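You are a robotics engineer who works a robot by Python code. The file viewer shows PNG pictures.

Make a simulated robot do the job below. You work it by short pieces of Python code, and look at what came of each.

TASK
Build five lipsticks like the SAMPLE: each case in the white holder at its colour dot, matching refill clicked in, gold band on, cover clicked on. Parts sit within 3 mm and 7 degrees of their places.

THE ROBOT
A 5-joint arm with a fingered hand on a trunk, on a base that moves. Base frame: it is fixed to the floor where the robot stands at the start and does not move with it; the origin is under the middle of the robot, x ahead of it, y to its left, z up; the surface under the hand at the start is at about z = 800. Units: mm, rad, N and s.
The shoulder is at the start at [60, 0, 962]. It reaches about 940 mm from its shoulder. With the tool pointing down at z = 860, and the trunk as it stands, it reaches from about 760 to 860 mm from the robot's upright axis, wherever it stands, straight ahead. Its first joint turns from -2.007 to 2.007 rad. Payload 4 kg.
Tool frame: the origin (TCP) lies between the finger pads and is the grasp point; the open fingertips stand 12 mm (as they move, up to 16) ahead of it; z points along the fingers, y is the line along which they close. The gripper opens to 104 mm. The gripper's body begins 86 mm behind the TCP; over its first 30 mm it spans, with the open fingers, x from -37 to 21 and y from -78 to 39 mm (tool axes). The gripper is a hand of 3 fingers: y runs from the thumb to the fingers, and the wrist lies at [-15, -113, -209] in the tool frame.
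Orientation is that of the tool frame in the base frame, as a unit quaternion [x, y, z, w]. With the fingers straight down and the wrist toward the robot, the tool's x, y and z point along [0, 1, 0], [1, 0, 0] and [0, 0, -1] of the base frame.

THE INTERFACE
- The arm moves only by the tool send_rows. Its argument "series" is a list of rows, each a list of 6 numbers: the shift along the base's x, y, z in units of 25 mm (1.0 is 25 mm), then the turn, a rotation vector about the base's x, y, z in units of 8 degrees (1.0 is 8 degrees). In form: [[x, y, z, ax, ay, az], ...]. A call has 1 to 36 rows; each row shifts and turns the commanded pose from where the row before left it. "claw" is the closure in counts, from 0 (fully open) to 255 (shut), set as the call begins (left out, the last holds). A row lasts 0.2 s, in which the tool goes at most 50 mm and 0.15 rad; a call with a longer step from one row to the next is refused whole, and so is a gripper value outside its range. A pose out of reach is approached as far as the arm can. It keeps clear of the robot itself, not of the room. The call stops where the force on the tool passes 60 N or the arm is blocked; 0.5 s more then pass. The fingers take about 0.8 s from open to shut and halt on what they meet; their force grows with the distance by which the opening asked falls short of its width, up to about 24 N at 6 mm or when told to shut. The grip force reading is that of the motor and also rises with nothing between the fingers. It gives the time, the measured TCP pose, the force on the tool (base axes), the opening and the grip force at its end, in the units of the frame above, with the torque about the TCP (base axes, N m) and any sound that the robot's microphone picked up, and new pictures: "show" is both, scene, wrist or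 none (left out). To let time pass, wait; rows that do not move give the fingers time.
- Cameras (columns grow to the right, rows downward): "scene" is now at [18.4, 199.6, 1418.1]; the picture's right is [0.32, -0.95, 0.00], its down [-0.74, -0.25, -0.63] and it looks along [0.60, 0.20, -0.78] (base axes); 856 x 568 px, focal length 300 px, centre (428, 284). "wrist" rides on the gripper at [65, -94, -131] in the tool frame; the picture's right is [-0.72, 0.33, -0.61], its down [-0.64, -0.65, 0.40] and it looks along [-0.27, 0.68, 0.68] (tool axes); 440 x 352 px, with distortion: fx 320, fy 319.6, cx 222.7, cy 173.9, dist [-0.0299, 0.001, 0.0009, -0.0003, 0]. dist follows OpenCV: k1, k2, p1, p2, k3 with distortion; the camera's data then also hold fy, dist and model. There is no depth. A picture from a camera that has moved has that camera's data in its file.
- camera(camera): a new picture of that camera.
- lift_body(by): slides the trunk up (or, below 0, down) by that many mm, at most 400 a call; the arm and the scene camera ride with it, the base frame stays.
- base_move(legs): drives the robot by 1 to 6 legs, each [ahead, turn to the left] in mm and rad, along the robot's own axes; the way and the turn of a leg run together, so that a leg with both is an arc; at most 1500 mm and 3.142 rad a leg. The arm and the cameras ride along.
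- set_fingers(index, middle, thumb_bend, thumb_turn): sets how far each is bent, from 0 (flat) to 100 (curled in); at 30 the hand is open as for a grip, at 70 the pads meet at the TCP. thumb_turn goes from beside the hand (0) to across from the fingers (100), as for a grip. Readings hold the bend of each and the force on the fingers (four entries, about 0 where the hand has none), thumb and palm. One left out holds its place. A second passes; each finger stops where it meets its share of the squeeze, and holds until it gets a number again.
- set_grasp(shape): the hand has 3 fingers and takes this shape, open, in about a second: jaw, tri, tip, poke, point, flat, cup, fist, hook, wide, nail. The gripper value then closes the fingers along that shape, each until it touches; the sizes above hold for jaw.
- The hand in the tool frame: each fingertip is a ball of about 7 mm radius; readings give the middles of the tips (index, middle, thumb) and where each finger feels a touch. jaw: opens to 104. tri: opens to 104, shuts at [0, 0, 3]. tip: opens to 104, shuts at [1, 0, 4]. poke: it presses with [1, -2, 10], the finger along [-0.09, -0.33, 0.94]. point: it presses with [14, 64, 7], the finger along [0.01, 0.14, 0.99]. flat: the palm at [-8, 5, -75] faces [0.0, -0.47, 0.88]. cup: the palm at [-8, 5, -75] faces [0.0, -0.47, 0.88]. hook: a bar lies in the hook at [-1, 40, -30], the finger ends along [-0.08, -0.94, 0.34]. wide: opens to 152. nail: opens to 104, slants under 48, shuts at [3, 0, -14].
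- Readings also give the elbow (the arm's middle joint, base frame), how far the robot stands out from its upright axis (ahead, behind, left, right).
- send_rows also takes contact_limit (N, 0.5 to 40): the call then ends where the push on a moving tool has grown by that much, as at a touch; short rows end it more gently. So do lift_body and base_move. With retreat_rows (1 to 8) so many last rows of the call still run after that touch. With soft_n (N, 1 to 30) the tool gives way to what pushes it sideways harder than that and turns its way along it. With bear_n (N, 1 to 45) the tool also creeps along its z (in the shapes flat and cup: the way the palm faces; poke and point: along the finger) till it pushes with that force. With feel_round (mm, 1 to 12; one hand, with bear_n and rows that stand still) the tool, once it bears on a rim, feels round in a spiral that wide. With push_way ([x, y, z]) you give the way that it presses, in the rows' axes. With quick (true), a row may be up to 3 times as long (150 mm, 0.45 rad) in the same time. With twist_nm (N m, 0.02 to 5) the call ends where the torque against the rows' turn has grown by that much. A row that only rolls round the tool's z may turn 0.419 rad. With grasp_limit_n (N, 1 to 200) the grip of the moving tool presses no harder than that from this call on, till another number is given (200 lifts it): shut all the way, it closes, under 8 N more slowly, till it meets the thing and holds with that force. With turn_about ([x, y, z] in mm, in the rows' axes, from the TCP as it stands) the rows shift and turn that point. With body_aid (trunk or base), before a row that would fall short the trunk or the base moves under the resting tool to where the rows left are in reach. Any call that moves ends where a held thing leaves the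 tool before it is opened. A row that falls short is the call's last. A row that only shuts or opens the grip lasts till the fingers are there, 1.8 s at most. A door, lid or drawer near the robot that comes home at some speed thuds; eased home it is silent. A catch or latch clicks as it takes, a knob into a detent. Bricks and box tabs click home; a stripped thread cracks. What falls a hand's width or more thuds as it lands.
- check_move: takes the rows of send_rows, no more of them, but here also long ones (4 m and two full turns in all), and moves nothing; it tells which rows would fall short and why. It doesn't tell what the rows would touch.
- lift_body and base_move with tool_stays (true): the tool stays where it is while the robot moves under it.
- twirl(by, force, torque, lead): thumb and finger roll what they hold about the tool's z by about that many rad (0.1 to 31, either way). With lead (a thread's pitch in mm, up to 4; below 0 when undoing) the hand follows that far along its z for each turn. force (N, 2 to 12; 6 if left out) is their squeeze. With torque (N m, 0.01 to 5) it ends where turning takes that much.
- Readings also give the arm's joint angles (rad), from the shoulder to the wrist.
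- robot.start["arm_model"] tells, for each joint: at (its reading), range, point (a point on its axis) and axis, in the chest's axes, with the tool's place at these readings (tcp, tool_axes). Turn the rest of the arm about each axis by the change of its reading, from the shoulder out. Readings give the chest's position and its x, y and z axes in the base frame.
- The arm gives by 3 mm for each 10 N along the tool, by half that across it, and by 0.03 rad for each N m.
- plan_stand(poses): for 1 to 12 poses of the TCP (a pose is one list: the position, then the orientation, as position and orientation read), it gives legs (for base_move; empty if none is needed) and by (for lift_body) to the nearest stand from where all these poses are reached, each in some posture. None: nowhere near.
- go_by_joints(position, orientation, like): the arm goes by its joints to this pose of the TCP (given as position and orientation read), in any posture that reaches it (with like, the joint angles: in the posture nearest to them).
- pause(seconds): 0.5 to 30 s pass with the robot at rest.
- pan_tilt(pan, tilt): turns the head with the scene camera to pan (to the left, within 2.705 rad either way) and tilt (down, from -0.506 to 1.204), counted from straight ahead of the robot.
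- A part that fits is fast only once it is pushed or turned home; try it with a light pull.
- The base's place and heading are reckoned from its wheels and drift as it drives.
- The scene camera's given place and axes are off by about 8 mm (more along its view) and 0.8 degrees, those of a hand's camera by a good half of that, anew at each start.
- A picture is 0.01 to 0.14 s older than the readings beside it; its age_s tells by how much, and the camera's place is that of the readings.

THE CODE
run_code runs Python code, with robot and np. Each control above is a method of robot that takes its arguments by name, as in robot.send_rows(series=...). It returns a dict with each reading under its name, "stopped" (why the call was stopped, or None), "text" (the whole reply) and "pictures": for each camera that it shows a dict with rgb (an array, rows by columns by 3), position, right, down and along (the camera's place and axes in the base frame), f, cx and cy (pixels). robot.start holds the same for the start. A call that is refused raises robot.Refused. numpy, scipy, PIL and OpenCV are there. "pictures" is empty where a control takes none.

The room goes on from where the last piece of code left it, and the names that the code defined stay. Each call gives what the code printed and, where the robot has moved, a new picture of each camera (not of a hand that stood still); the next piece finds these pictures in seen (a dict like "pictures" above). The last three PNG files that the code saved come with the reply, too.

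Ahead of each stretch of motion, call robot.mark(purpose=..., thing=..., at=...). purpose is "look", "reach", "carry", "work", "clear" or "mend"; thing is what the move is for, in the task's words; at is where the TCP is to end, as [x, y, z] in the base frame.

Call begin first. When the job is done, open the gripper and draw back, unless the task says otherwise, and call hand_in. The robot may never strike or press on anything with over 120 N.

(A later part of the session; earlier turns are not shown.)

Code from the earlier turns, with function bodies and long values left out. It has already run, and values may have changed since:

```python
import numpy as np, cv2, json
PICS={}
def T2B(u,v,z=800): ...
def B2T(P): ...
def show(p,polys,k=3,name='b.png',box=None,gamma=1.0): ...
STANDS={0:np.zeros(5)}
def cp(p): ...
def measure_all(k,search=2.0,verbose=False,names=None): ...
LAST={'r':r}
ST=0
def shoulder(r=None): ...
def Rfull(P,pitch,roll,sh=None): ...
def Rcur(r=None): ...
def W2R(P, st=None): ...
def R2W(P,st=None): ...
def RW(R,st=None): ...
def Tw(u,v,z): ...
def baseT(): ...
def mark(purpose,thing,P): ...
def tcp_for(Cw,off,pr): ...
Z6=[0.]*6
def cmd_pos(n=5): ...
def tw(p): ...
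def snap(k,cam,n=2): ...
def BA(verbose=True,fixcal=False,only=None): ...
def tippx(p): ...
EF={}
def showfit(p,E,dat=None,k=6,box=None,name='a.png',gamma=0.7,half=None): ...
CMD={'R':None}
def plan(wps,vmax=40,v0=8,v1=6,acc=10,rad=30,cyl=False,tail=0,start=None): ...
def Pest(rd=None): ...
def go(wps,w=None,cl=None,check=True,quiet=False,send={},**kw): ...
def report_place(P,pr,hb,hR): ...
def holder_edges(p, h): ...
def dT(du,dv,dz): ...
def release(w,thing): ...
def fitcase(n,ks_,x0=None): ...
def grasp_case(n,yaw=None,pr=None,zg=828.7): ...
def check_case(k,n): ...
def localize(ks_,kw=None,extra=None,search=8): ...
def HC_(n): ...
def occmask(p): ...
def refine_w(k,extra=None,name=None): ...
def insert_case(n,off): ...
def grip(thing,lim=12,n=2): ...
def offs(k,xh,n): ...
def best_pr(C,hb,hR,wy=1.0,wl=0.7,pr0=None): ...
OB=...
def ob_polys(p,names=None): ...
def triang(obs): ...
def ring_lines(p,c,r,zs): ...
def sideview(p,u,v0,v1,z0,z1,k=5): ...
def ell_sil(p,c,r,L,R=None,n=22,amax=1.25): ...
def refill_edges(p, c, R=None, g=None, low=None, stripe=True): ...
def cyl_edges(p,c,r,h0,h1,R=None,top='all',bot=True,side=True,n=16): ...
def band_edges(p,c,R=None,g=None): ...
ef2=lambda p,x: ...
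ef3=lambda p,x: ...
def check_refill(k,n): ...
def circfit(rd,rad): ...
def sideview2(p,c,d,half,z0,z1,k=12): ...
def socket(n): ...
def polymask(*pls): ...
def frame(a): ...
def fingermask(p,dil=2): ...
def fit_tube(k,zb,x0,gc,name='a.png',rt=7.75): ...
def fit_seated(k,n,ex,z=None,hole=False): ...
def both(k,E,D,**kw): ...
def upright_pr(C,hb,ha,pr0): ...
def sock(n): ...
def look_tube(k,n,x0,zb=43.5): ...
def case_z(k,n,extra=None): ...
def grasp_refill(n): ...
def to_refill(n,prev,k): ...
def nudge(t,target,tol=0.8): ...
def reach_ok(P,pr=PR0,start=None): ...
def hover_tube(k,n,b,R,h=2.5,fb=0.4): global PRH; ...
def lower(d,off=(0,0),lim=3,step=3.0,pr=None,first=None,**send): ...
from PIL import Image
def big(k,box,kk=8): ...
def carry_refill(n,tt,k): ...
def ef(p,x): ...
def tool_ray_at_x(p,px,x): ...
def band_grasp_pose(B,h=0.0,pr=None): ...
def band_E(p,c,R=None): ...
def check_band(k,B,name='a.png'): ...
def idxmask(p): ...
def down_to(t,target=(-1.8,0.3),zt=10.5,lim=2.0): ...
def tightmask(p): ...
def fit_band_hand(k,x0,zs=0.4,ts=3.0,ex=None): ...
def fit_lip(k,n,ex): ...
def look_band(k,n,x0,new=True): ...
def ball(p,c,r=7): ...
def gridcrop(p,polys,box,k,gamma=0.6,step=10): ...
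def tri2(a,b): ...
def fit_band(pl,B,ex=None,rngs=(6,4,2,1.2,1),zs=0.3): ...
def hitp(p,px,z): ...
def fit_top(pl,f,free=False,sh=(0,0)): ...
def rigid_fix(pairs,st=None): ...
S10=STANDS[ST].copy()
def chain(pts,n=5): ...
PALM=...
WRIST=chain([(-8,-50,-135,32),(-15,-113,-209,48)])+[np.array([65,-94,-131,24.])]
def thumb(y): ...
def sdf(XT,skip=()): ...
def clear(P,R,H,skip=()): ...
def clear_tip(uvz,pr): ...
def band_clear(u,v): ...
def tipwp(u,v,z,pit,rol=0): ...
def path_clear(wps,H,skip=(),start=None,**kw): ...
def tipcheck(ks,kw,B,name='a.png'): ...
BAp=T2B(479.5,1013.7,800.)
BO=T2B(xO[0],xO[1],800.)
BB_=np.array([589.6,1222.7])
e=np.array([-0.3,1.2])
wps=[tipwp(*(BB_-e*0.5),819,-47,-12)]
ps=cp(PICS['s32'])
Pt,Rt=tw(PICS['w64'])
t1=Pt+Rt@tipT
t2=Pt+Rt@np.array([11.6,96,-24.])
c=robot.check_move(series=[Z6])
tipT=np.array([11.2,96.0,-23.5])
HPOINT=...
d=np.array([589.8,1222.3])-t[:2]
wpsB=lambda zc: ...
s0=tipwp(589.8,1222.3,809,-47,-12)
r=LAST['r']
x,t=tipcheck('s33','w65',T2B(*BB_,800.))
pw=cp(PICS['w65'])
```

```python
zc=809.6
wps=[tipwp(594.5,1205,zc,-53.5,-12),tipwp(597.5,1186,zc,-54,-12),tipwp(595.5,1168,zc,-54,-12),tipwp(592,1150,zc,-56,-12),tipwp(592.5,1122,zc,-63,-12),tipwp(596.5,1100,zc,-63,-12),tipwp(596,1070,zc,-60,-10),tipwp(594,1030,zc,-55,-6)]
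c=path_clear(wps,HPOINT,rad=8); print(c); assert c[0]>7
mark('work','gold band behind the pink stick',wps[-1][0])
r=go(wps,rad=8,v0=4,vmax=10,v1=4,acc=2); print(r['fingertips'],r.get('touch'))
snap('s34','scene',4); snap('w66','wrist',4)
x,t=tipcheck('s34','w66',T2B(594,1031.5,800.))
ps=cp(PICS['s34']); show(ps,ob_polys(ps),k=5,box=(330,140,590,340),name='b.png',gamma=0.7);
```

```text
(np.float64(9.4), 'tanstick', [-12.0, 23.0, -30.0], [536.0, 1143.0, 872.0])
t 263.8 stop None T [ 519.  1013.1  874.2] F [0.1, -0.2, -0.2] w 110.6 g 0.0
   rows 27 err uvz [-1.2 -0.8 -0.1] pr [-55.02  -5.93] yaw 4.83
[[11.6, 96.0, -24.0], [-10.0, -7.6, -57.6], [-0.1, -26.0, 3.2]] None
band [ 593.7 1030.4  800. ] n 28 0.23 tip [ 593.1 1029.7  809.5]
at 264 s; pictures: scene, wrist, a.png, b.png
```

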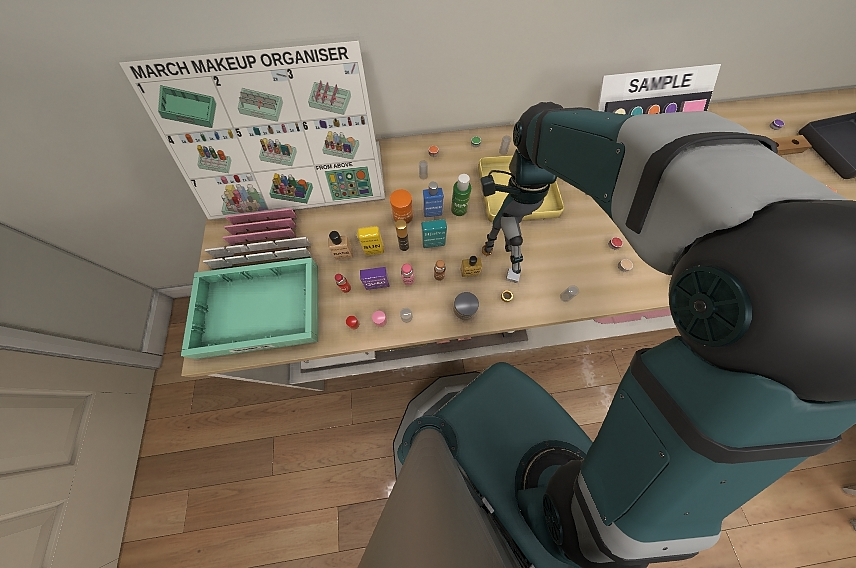

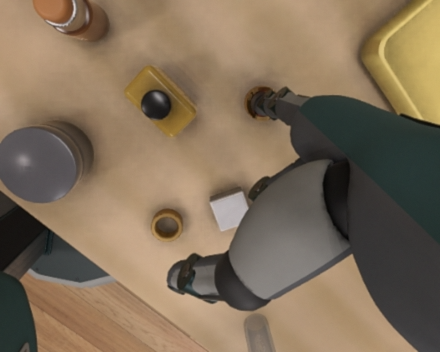

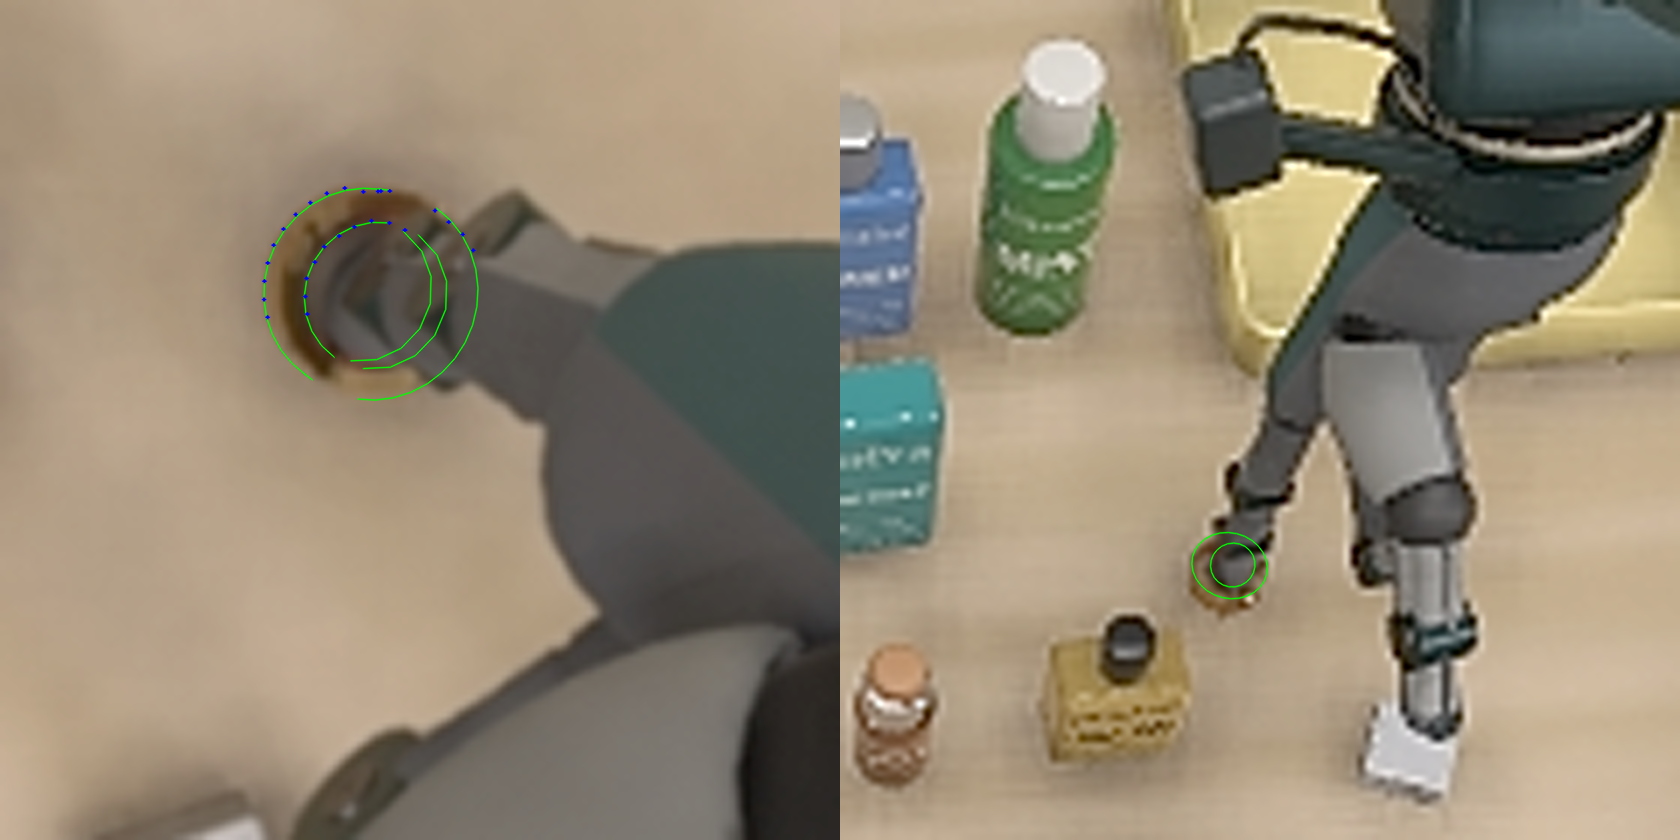

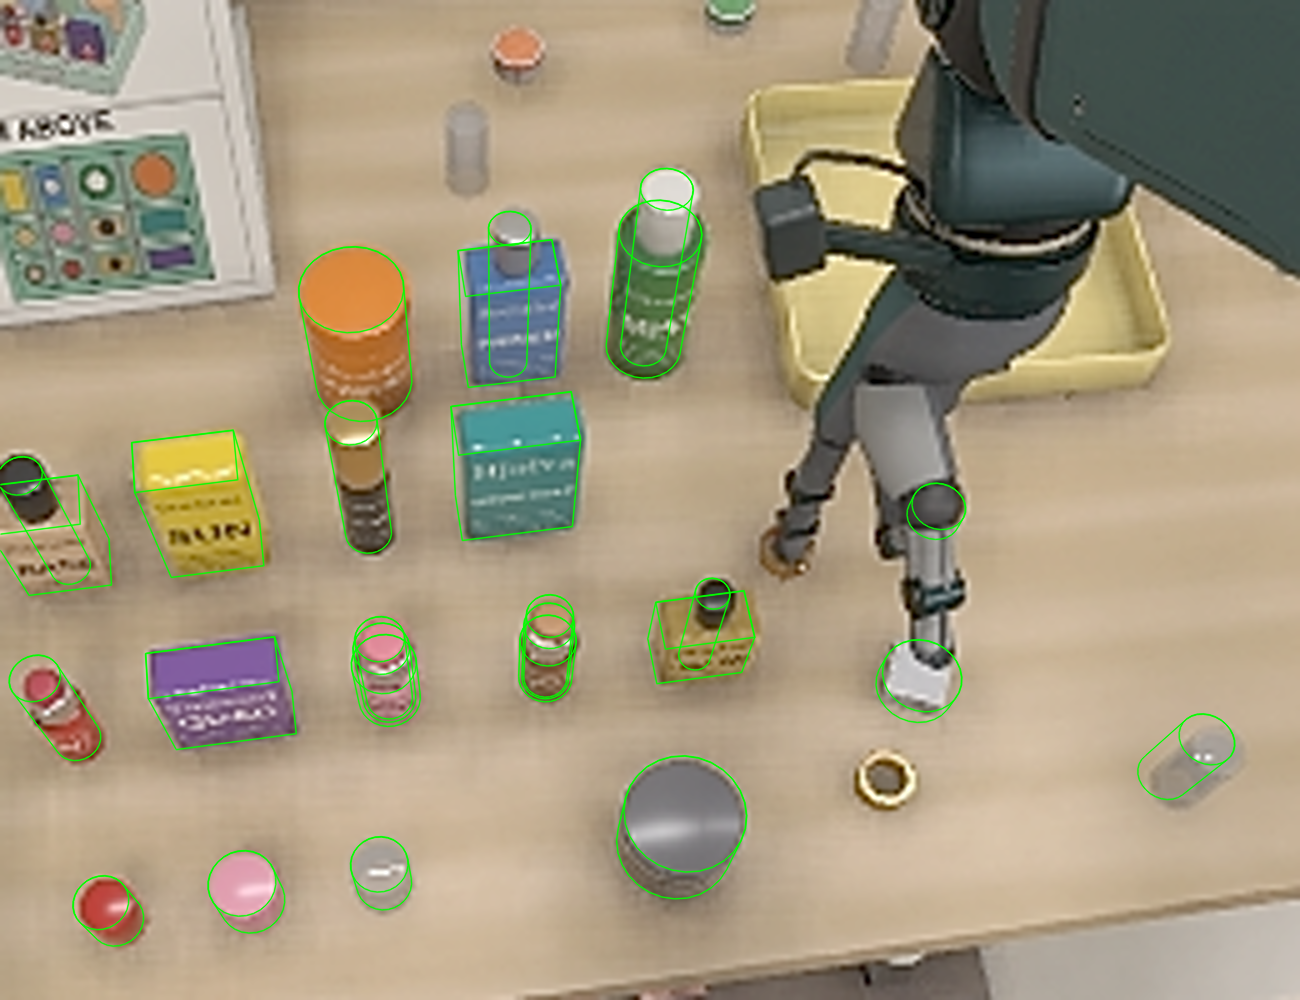

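```python
BBp=T2B(593.7,1030.4,800.)
for k in ('s30','s29'):
    measure_all(k,2.5,k=='s30')
BA(); print('stand 10 change',(STANDS[10][:3]-S10[:3]).round(2),'base',baseT().round(1),'shoulder',B2T(R2W(shoulder())).round(1))
ps=cp(PICS['s30'])
Image.fromarray(gridcrop(ps,[],(470,55,730,230),6,gamma=0.8,step=20)).save('a.png')
p15=cp(PICS['s15']); Image.fromarray(gridcrop(p15,[],(330,10,540,200),6,gamma=0.8,step=20)).save('b.png')
```

```text
s30 P_pink [1.7 1.4] 1.03 13.5 0.01 True
s30 P_purple [2.1 1.7] 1.08 20.7 0.01 True
s30 P_teal [1.4 1.9] 1.06 18.0 0.01 True
s30 P_cream [0.9 1.7] 0.97 20.3 0.0 True
s30 P_brown [ 1.3 -3.1] 0.99 0.7 0.29 False
s30 P_black [-0.   7.8] 2.07 15.4 0.14 False
s30 P_red [-8.8  4. ] 0.99 15.0 0.54 False
s30 P_tan [-4.8 -0.9] 1.0 0.5 0.37 False
s30 P_green [0.8 0.4] 1.04 16.6 0.02 True
s30 P_orange [0.8 0. ] 1.04 14.8 0.02 True
s30 D_red [1.4 2.3] 1.0 31.5 0.04 True
s30 D_pink [1.6 2.4] 1.05 15.8 0.03 True
s30 D_orange [1.7 2.5] 1.02 15.6 0.03 True
scene [-0.04  0.5  -8.92  0.91 -0.28 -0.32] wrist [ 5.    1.17 -6.46 -0.32  0.56  0.06] sd [0.32 0.31 0.43 0.05 0.06 0.05]
stand 10 [ 9.73 30.35 -2.01] [0.52 0.96 0.03]
{'s29': (7, 0.13), 's30': (9, 0.08)}
z pans 813.46 z holder 822.46 z sockets 832.07
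stand 10 change [ 2.52 -1.17  0.34] base [ 111.7 1075.   -59.7] shoulder [ 142.  1023.2  962.3]
at 264 s; pictures: a.png, b.png
```

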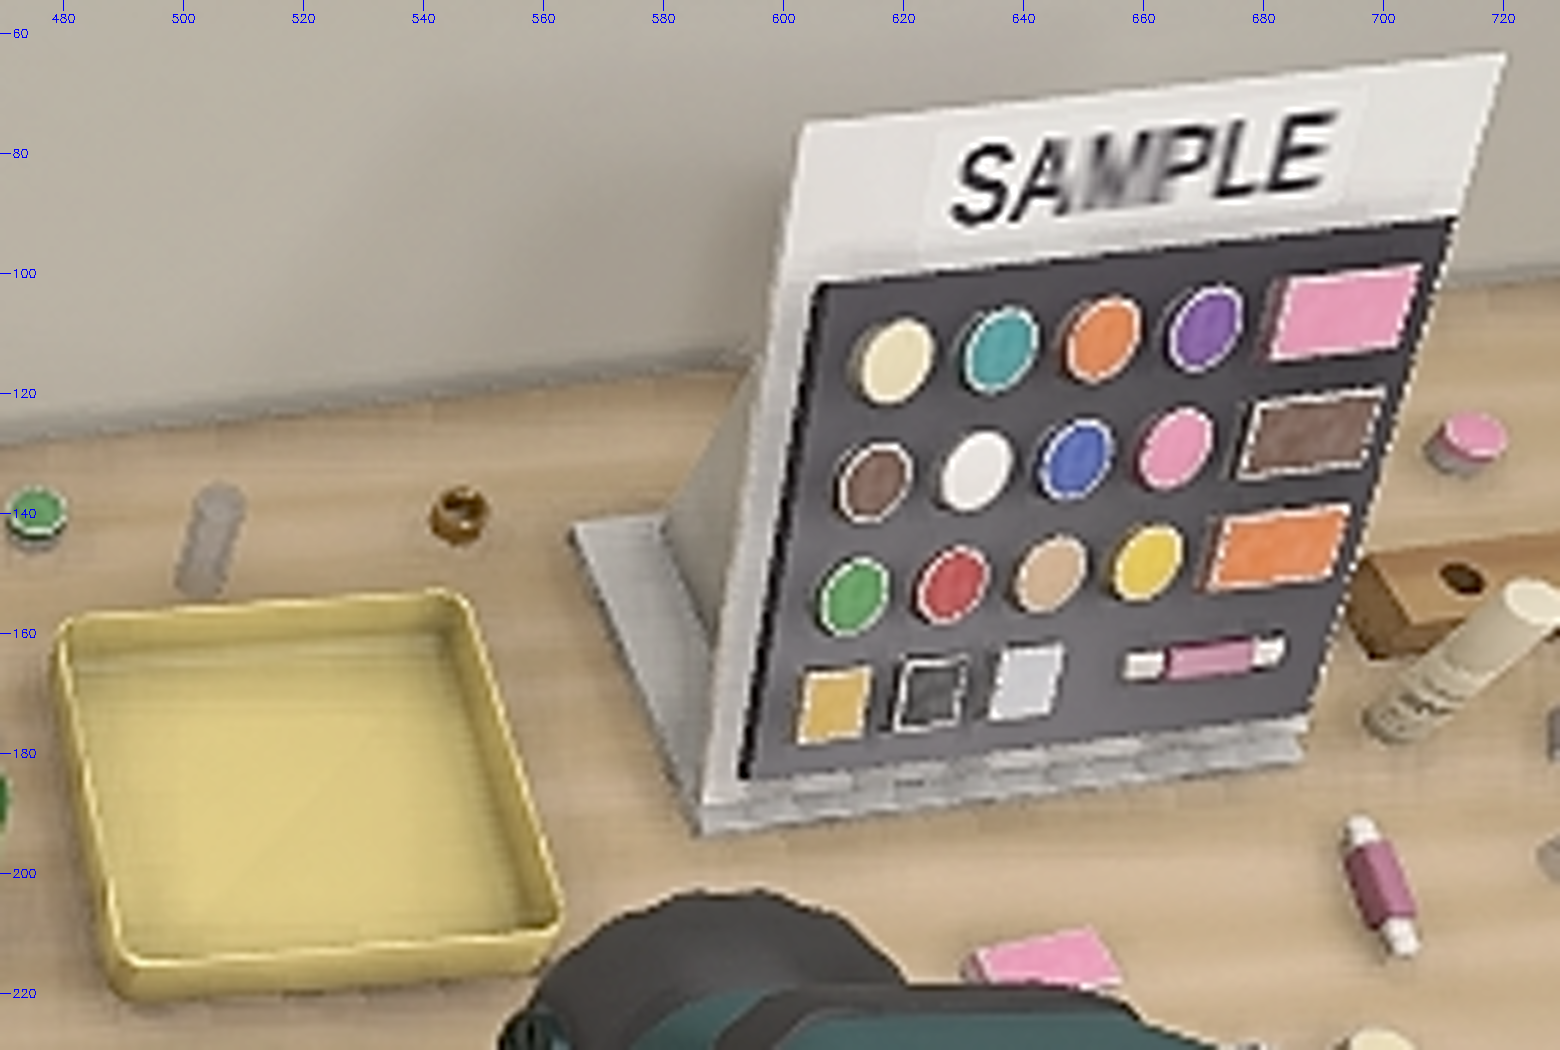

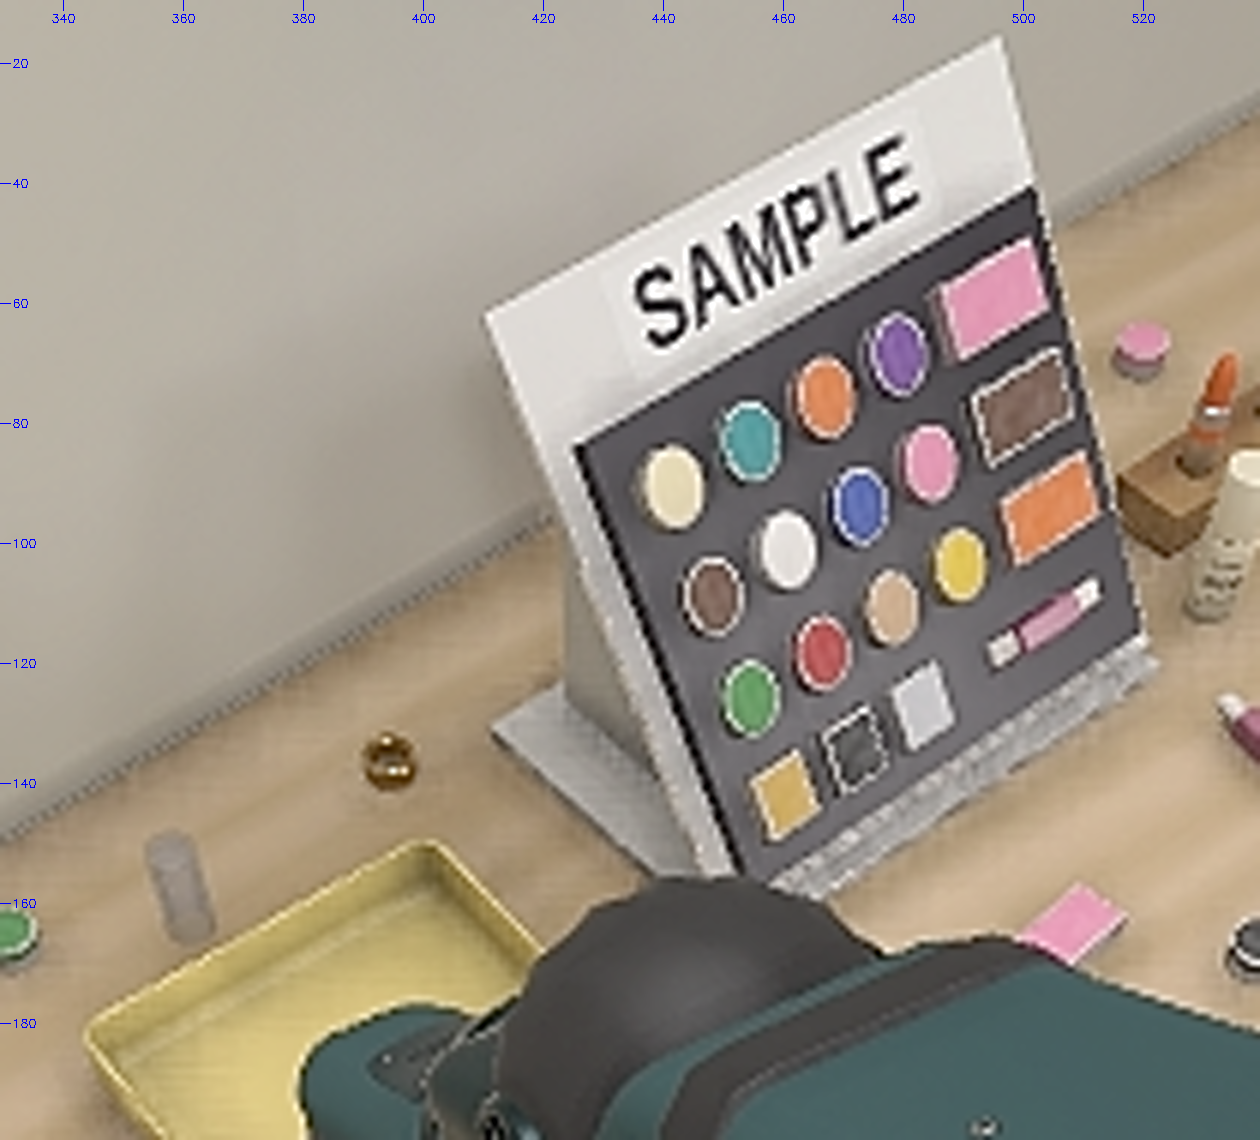

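```python
def restand(X,Sold):
    Sn=STANDS[ST].copy(); STANDS[ST]=Sold; R_=W2R(X); STANDS[ST]=Sn; return R2W(R_)
BAp,BBp,BO=[restand(X,S10) for X in (BAp,BBp,BO)]; print([B2T(X).round(1) for X in (BAp,BBp,BO)])
T_=lambda a,b:triang([('s30',np.array([a],float)),('s15',np.array([b],float))]).round(1)
print('board TL',T_((603.3,75),(410.2,61.8)),'TR',T_((720.5,63.3),(496.3,15.2)),'foot RL',T_((564.5,141.7),(411.2,130.8)))
print('foot FL',B2T(hitp(ps,(586,193.5),800)).round(1),'board BL',B2T(hitp(ps,(586,188),812)).round(1))
print('tray RR',T_((545.5,153),(400.5,149.7)),'RL',T_((479,158),(343.5,181)))
for px in [(562.7,207),(489.5,215)]: print('tray front',B2T(hitp(ps,px,830)).round(1))
X=hitp(ps,(546,140.3),804.5); X[2]=800; xC=fit_band([ps,p15,cp(PICS['s22'])],X,rngs=(1.5,1.2,1)); print('C',B2T(X).round(1),xC.round(1),EF['n'],EF['rms']); print(fit_band([ps],X,rngs=(1.5,1.2,1)).round(1))
print('wall',B2T(hitp(ps,(540,121.5),800)).round(1))
BC=T2B(xC[0],xC[1],800.)
PRB=np.radians([-1.0,0.0])
def band_grasp_pose(B,h=0.0,pr=None): return tcp_for(B+[0,0,h],[-2.0,0.3,12.0],PRB if pr is None else pr)
for h in (0,60,120): print(h,reach_ok(band_grasp_pose(BC,h),PRB))
print(robot.start['arm_model'])
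```

```text
[array([ 481.2, 1013.5,  800. ]), array([ 595.3, 1030.8,  800. ]), array([606.6, 958.1, 800. ])]
board TL [872.9 756.6 986.7] TR [887.4 479.9 977.5] foot RL [885.8 756.8 803.7]
foot FL [717.1 754.1 800. ] board BL [724.5 757.6 812. ]
tray RR [811.3 847.1 848.8] RL [855.4 996.4 809.9]
tray front [666.2 842.3 830. ]
tray front [ 667.8 1014.   830. ]
C [897.5 805.1 800. ] [896.3 805.7 800.5] 188 0.22940870728350035
[897. 805. 800.]
wall [972.5 798.8 800. ]
0 (True, 'every row is in reach\nfingertips at the last pose, as now bent (base frame): [[311.0, 1224.0, 834.0], [223.0, ')
60 (True, 'every row is in reach\nfingertips at the last pose, as now bent (base frame): [[311.0, 1224.0, 894.0], [223.0, ')
120 (True, 'every row is in reach\nfingertips at the last pose, as now bent (base frame): [[311.0, 1224.0, 954.0], [223.0, ')
{'at': [-0.60057, 0.40073, 0.0, 1.55073, 0.0, 0.54437, 0.00052], 'range': [[-1.95477, 1.95477], [-0.31416, 2.70526], [0.0, 0.0], [0.03491, 2.56563], [0.0, 0.0], [-2.00713, 2.00713], [-3.00197, 3.00197]], 'point': [[60.0, -0.1, -99.9], [60.0, -0.2, 0.1], [92.7, 22.3, 93.8], [197.6, 94.0, 298.0], [295.9, 161.4, 290.6], [480.7, 287.9, 201.0], [515.4, 311.8, 145.1]], 'axis': [[0.0, 0.0002, -1.0], [-0.5651, 0.825, 0.0001], [0.0, 0.0, 0.0], [-0.5651, 0.825, 0.0001], [0.0, 0.0, 0.0], [-0.5651, 0.825, 0.0001], [0.4965, 0.3402, -0.7986]], 'slides': [False, False, False, False, False, False, False], 'tcp': [565.7, 364.6, -8.2], 'tool_axes': [[-0.5648, 0.8252, 0.0004], [0.8252, 0.5648, 0.0001], [-0.0001, 0.0004, -1.0]]}
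at 264 s; pictures: scene, wrist
```

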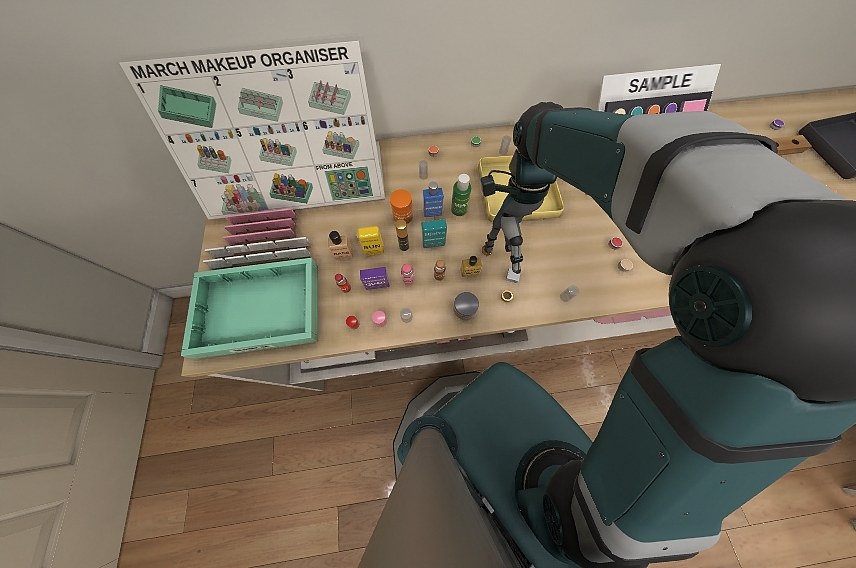

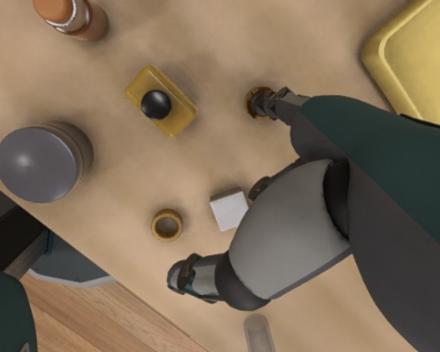

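```python
p26=cp(PICS['s26']); Image.fromarray(gridcrop(p26,[],(10,140,310,410),5,gamma=0.8,step=20)).save('a.png')
for px in [(545.5,153),(479,158)]: print('tray rear',B2T(hitp(ps,px,830)).round(1))
```

```text
tray rear [830.2 835.5 830. ]
tray rear [ 837.1 1004.   830. ]
at 264 s; pictures: a.png
```

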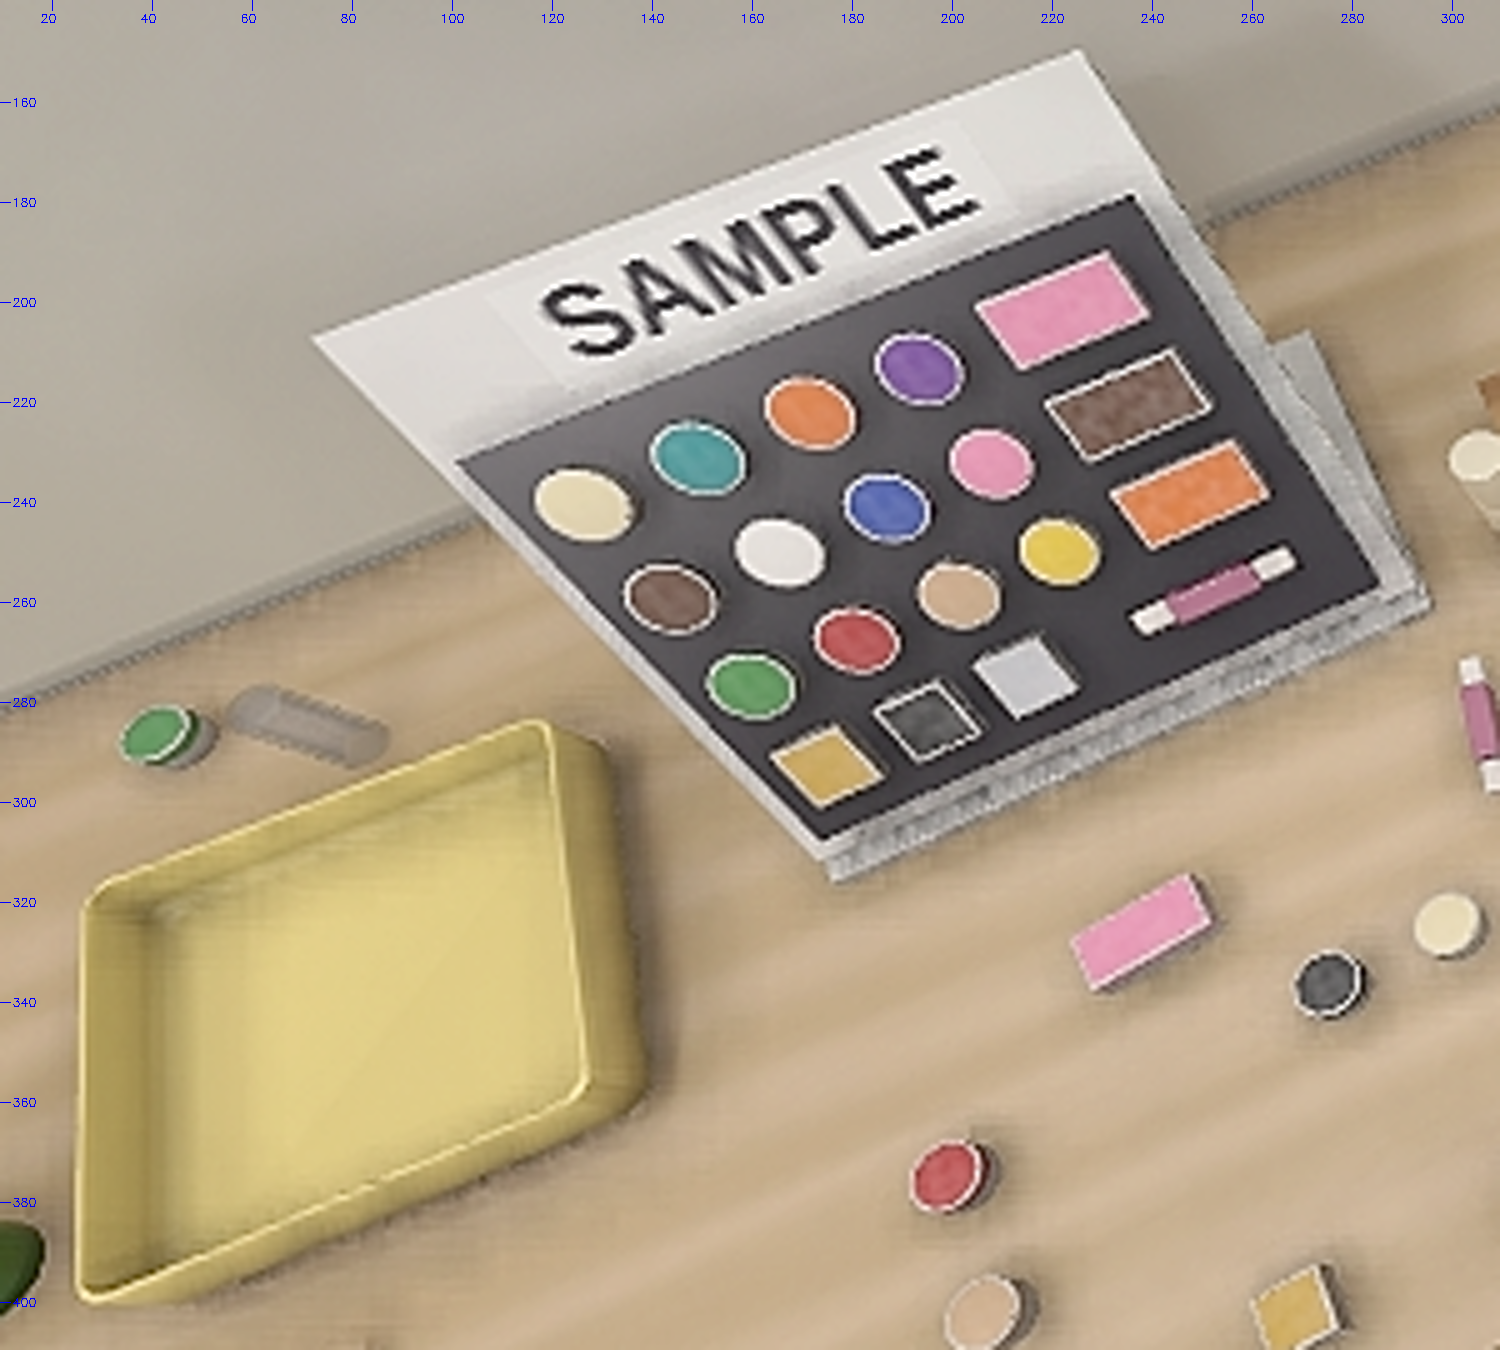

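```python
T3=lambda a,b,c:triang([('s30',np.array([a],float)),('s15',np.array([b],float)),('s26',np.array([c],float))]).round(1)
TL=T3((603.3,75),(410.2,61.8),(72,207)); TR=T3((720.5,63.3),(496.3,15.2),(225.3,149)); print(TL,TR)
print('tray',triang([('s30',np.array([[545.5,153.]])),('s26',np.array([[118.,284.]]))]).round(1),triang([('s30',np.array([[562.5,207.]])),('s26',np.array([[126.,358.]]))]).round(1))
OB['tray']=[(660,838,830,1018,36)]; OB['wall']=[(973,1100,-2000,3000,1500)]; OB['foot']=[(714,890,478,758,6),(714,730,478,758,14)]
OB['cover885']=[(885,925,12,43)]; OB['cover828']=[(828,1140,12,43)]
OB['board']=[(722+(TL[0]-722)*t-18,722+(TL[0]-722)*t+10,480,760,10+(TL[2]-806)*t+6) for t in np.linspace(0,1,12)]+[(760,880,520,725,170)]
OB['green']=[(917,993,13,14)]
def fingers(y):
    s=(y-22)/37
    return sum([chain([(x,y,4,7.2),(x+dx,y+9,-7,8.5),(x+dx*2,46+12*s,-33-8*s,10),(x+dx*2,28,-66,12)]) for x,dx in ((6,1.5),(-11,-0.5))],[])
FORE=chain([(-15,-113,-209,48),(-15,-330,-290,55)],8)
def HJ(w): y=w/2+7; return np.array(fingers(y)+PALM+thumb(-y)+WRIST+FORE)
G=band_grasp_pose(BC,2.5); print(clear(G,Rfull(G,*PRB)[0],HJ(38)), [ (n,clear(G,Rfull(G,*PRB)[0],HJ(38),skip=[m for m in OB if m!=n])) for n in ('board','wall','tray','foot')])
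P0=cmd_pos(3).mean(0); s0=(P0+[0,0,22],Rcur())
wps=[(Tw(600,985,945),np.radians([-30,-2])),(Tw(845,855,915),PRB),(G+dT(-3,5,34),PRB),(G,PRB)]
print(path_clear(wps,HJ(38),start=s0,rad=[60,40,14]),len(plan(wps,start=s0,rad=[60,40,14],v0=12,vmax=42,v1=2,acc=5)))
```

```text
[870.1 758.5 988.4] [871.3 499.5 989.4]
tray [828.7 835.8 829.5] [662.4 843.9 830.2]
(np.float64(17.2), 'tray', [0.0, -35.0, -28.0]) [('board', (np.float64(18.8), 'board', [-14.0, -4.0, -107.0])), ('wall', (np.float64(17.8), 'wall', [9.0, 47.0, -34.0])), ('tray', (np.float64(17.2), 'tray', [0.0, -35.0, -28.0])), ('foot', (np.float64(35.4), 'foot', [-11.0, 26.0, 4.0]))]
(np.float64(17.2), 'tray', [0.0, -35.0, -28.0], [897.0, 808.0, 815.0]) 20
at 264 s; pictures: scene, wrist
```

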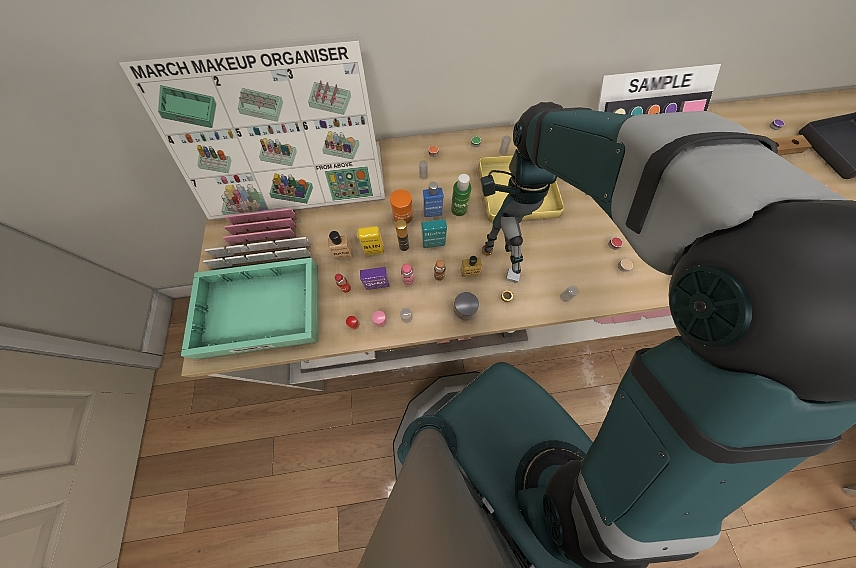

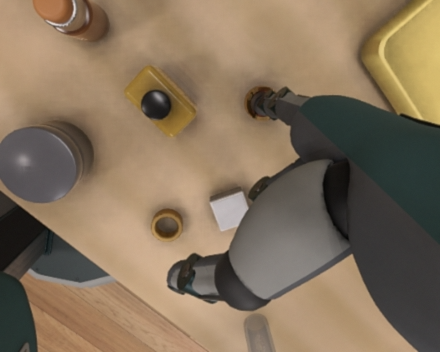

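```python
G=band_grasp_pose(BC,2.5)
mark('clear','gold band behind the pink stick',P0+[0,0,24])
r=go([(P0+dT(0,0.8,24),None)],v0=5,vmax=14,v1=14,acc=5)
mark('reach','gold band beside the sample board',band_grasp_pose(BC))
H1=G+dT(-10,14,55)
wps=[(Tw(600,985,950),np.radians([-30,-2])),(Tw(830,865,925),PRB),(H1,PRB)]
c=path_clear(wps,HJ(38),rad=[60,50]); print(c); assert c[0]>12
r=go(wps,w=38,rad=[60,50],v0=14,vmax=44,v1=5,acc=8); print(r['fingertips'],r['shape'])
snap('w67','wrist',4); tb=check_band('w67',BC)
pw=cp(PICS['w67']); show(pw,ob_polys(pw,['tray','foot','cover885','green']),k=3,name='b.png',gamma=0.7);
```

```text
t 264.9 stop None T [ 520.6 1013.9  898.7] F [-0.1, 0.3, 0.5] w 110.6 g 0.1
   rows 3 err uvz [-1.2 -1.   0.5] pr [-54.97  -5.84] yaw 5.08
(np.float64(27.7), 'wall', [9.0, 47.0, -34.0], [887.0, 822.0, 870.0])
t 268.6 stop None T [886.2 821.5 871. ] F [-0.3, -0.3, -0.2] w 37.1 g 0.1
   rows 16 err uvz [-0.6 -0.2  1.5] pr [-0.79 -0.3 ] yaw -16.13
[[5.7, 26.5, 4.1], [-10.8, 25.4, 3.8], [-0.1, -27.5, 3.2]] jaw
band [ 0.36 -0.57  0.16] n 49 0.12 bottom in tool [-12.79  15.76  70.78]
at 269 s; pictures: scene, wrist, a.png, b.png
```

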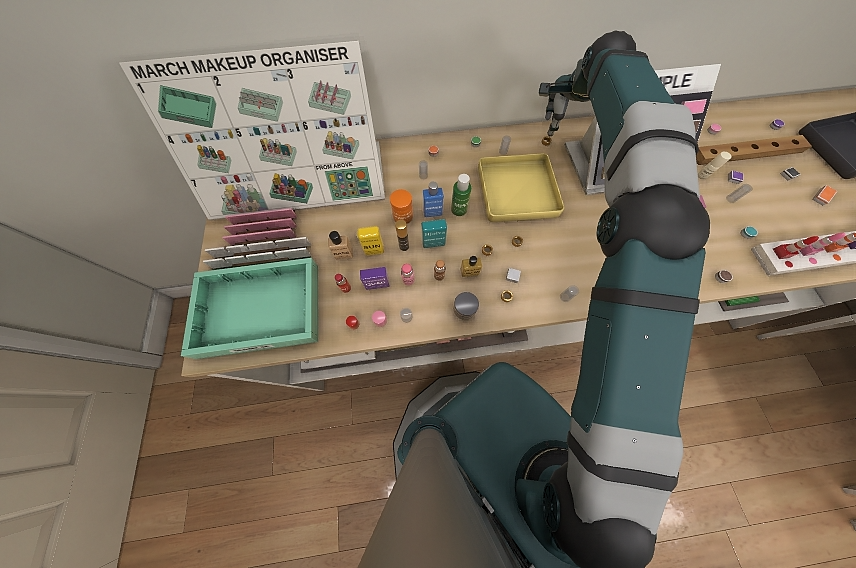

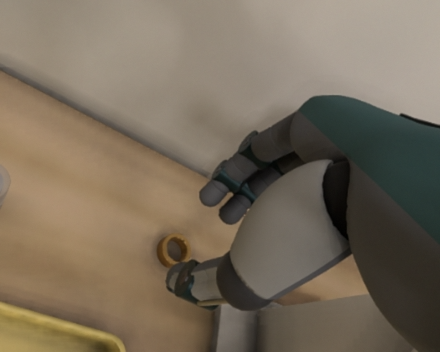

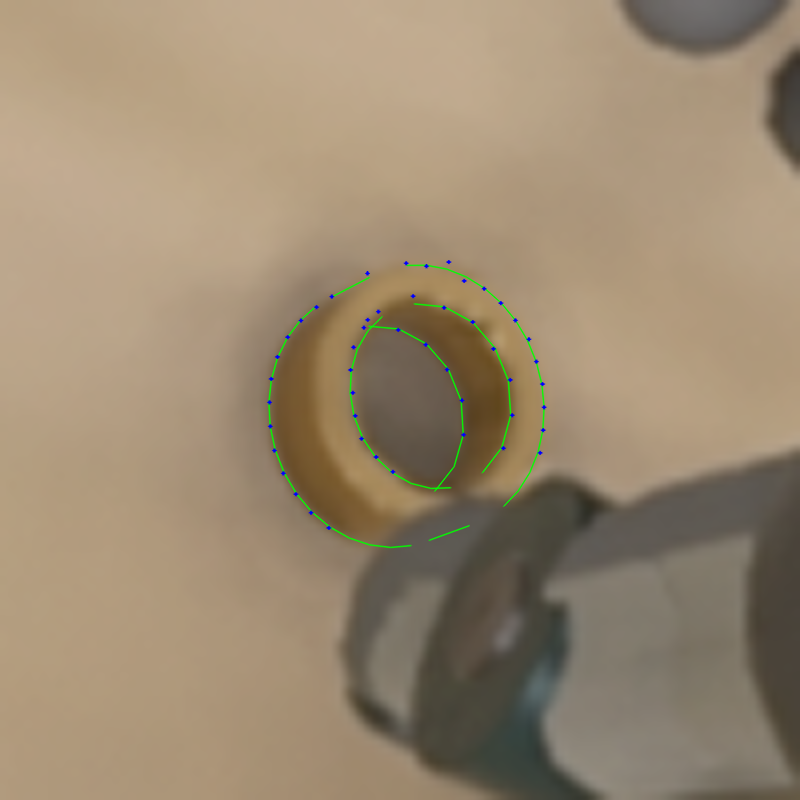

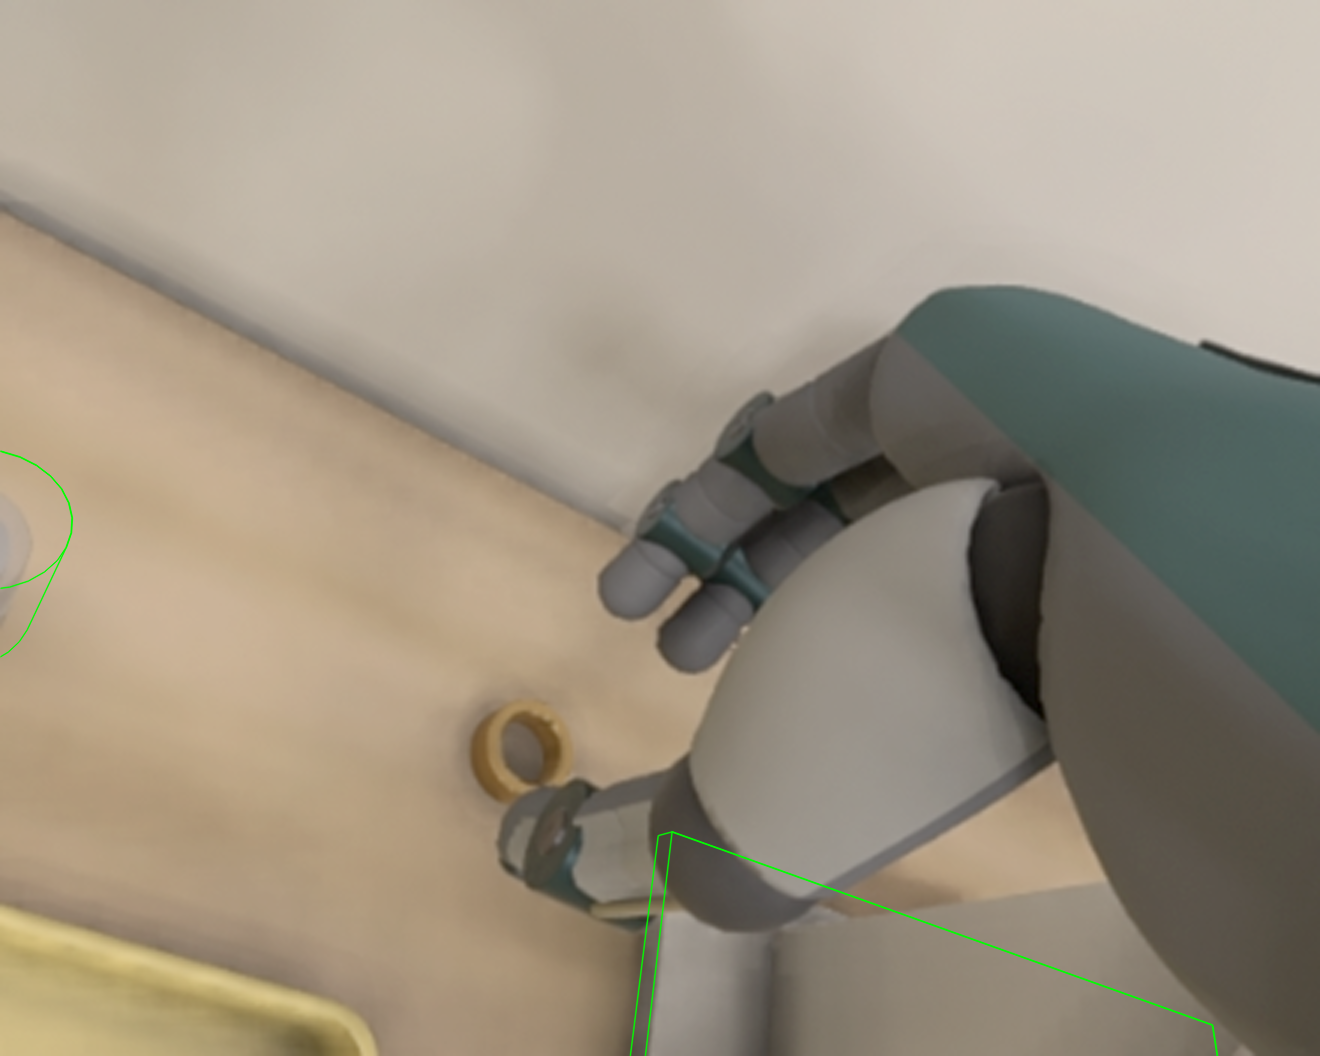

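```python
Pt,Rt=tw(PICS['w67']); BC=Pt+Rt@tb; BC[2]=800
def onto_band(B,k,via=True):
    G=band_grasp_pose(B,-0.2)-0.5*(Pest()-CMD['P']); P0=cmd_pos(3).mean(0); dz=P0[2]-G[2]
    r=go([(G+[0,0,min(22,dz*0.6)],PRB),(G,PRB)],rad=8,v0=4,vmax=5,v1=1.5,acc=1,send=dict(contact_limit=2.2))
    snap(k,'wrist',4); return check_band(k,B)
tb=onto_band(BC,'w68')
```

```text
t 271.9 stop None T [896.  805.4 812.3] F [0.3, -0.1, 2.0] w 37.1 g 0.0
   > touch: [[10.5, 28.6, 12.8], [-7.9, 24.2, 12.5], -]
   rows 15 err uvz [-1.4 -1.7  1.2] pr [-0.86 -0.27] yaw -16.96
band [-0.65  0.32  0.31] n 58 0.19 bottom in tool [ 0.08  0.38 12.1 ]
at 272 s; pictures: scene, wrist, a.png
```

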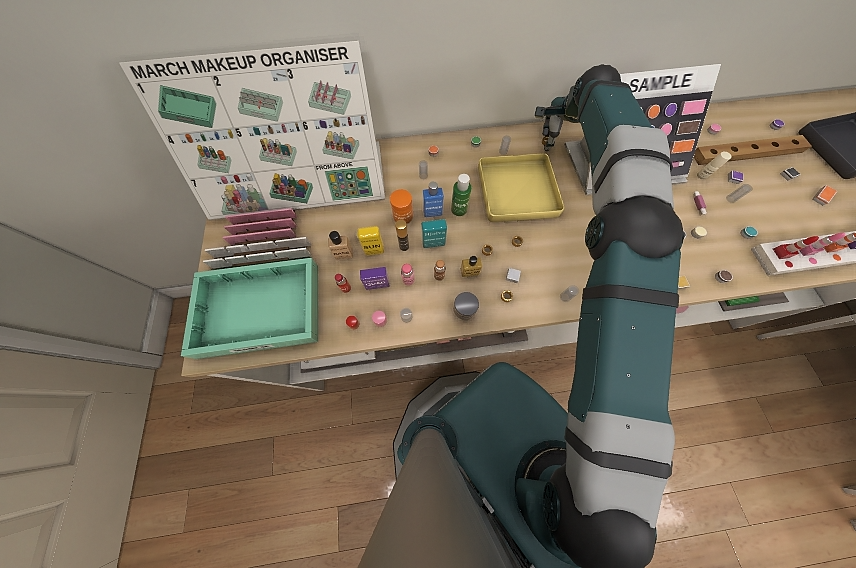

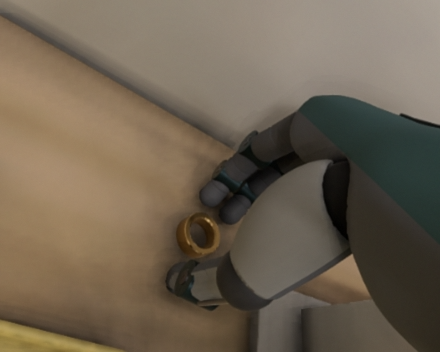

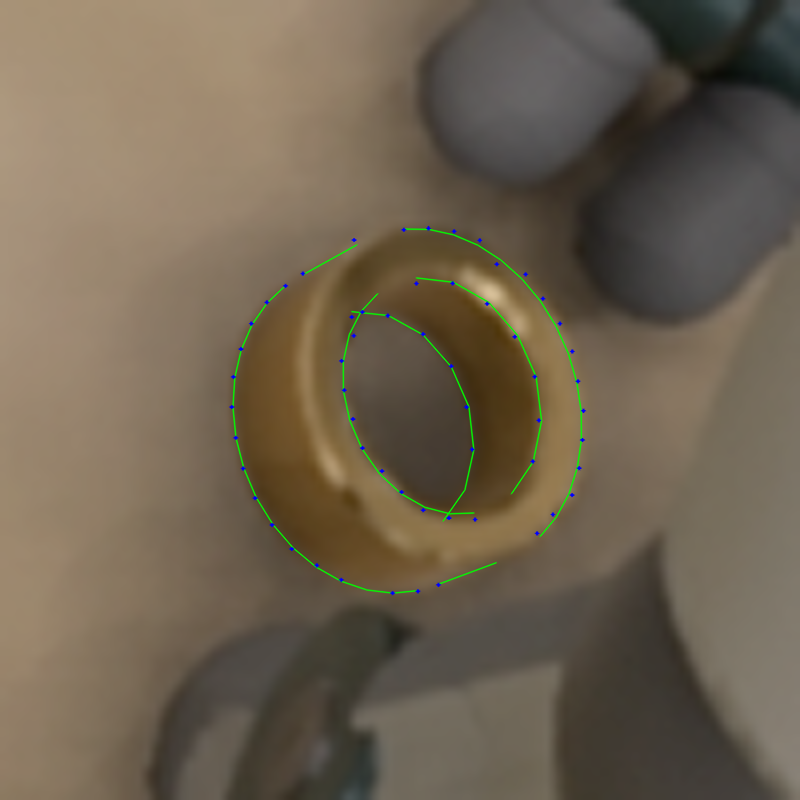

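```python
r=grip('gold band beside the sample board',12,3); gc,e=circfit(r,11.9); print(gc.round(1),e.round(2))
snap('w69','wrist',4); b,R,xb,E1,D1=fit_band_hand('w69',np.array([gc[0]-0.5,gc[1],12.2,0,0])); showfit(cp(PICS['w69']),E1,D1,k=8,half=50);
```

```text
t 273.5 stop None T [896.1 805.8 812.8] F [0.49, 0.2, 2.48] w 14.7 g 12.5 finger forces: [11.4, 4.5, 0.1, 0.0, 12.0, 0.0] fingertips: [[6.0, 17.2, 3.9], [-11.2, 14.1, 3.7], [0.4, -15.0, 3.3]]
   > touch: [[6.4, 13.8, 5.7], [-8.4, 9.1, 4.4], [1.3, -9.8, 3.6]]
[1.7 2.5] [0.35 0.15 0.4 ]
band in tool [ 0.52  1.17 12.13  1.19  2.12] sd [0.15 0.26 0.36 0.66 0.64] n 26 0.13 lean u,v [3.15 0.42]
at 273 s; pictures: scene, wrist, a.png
```

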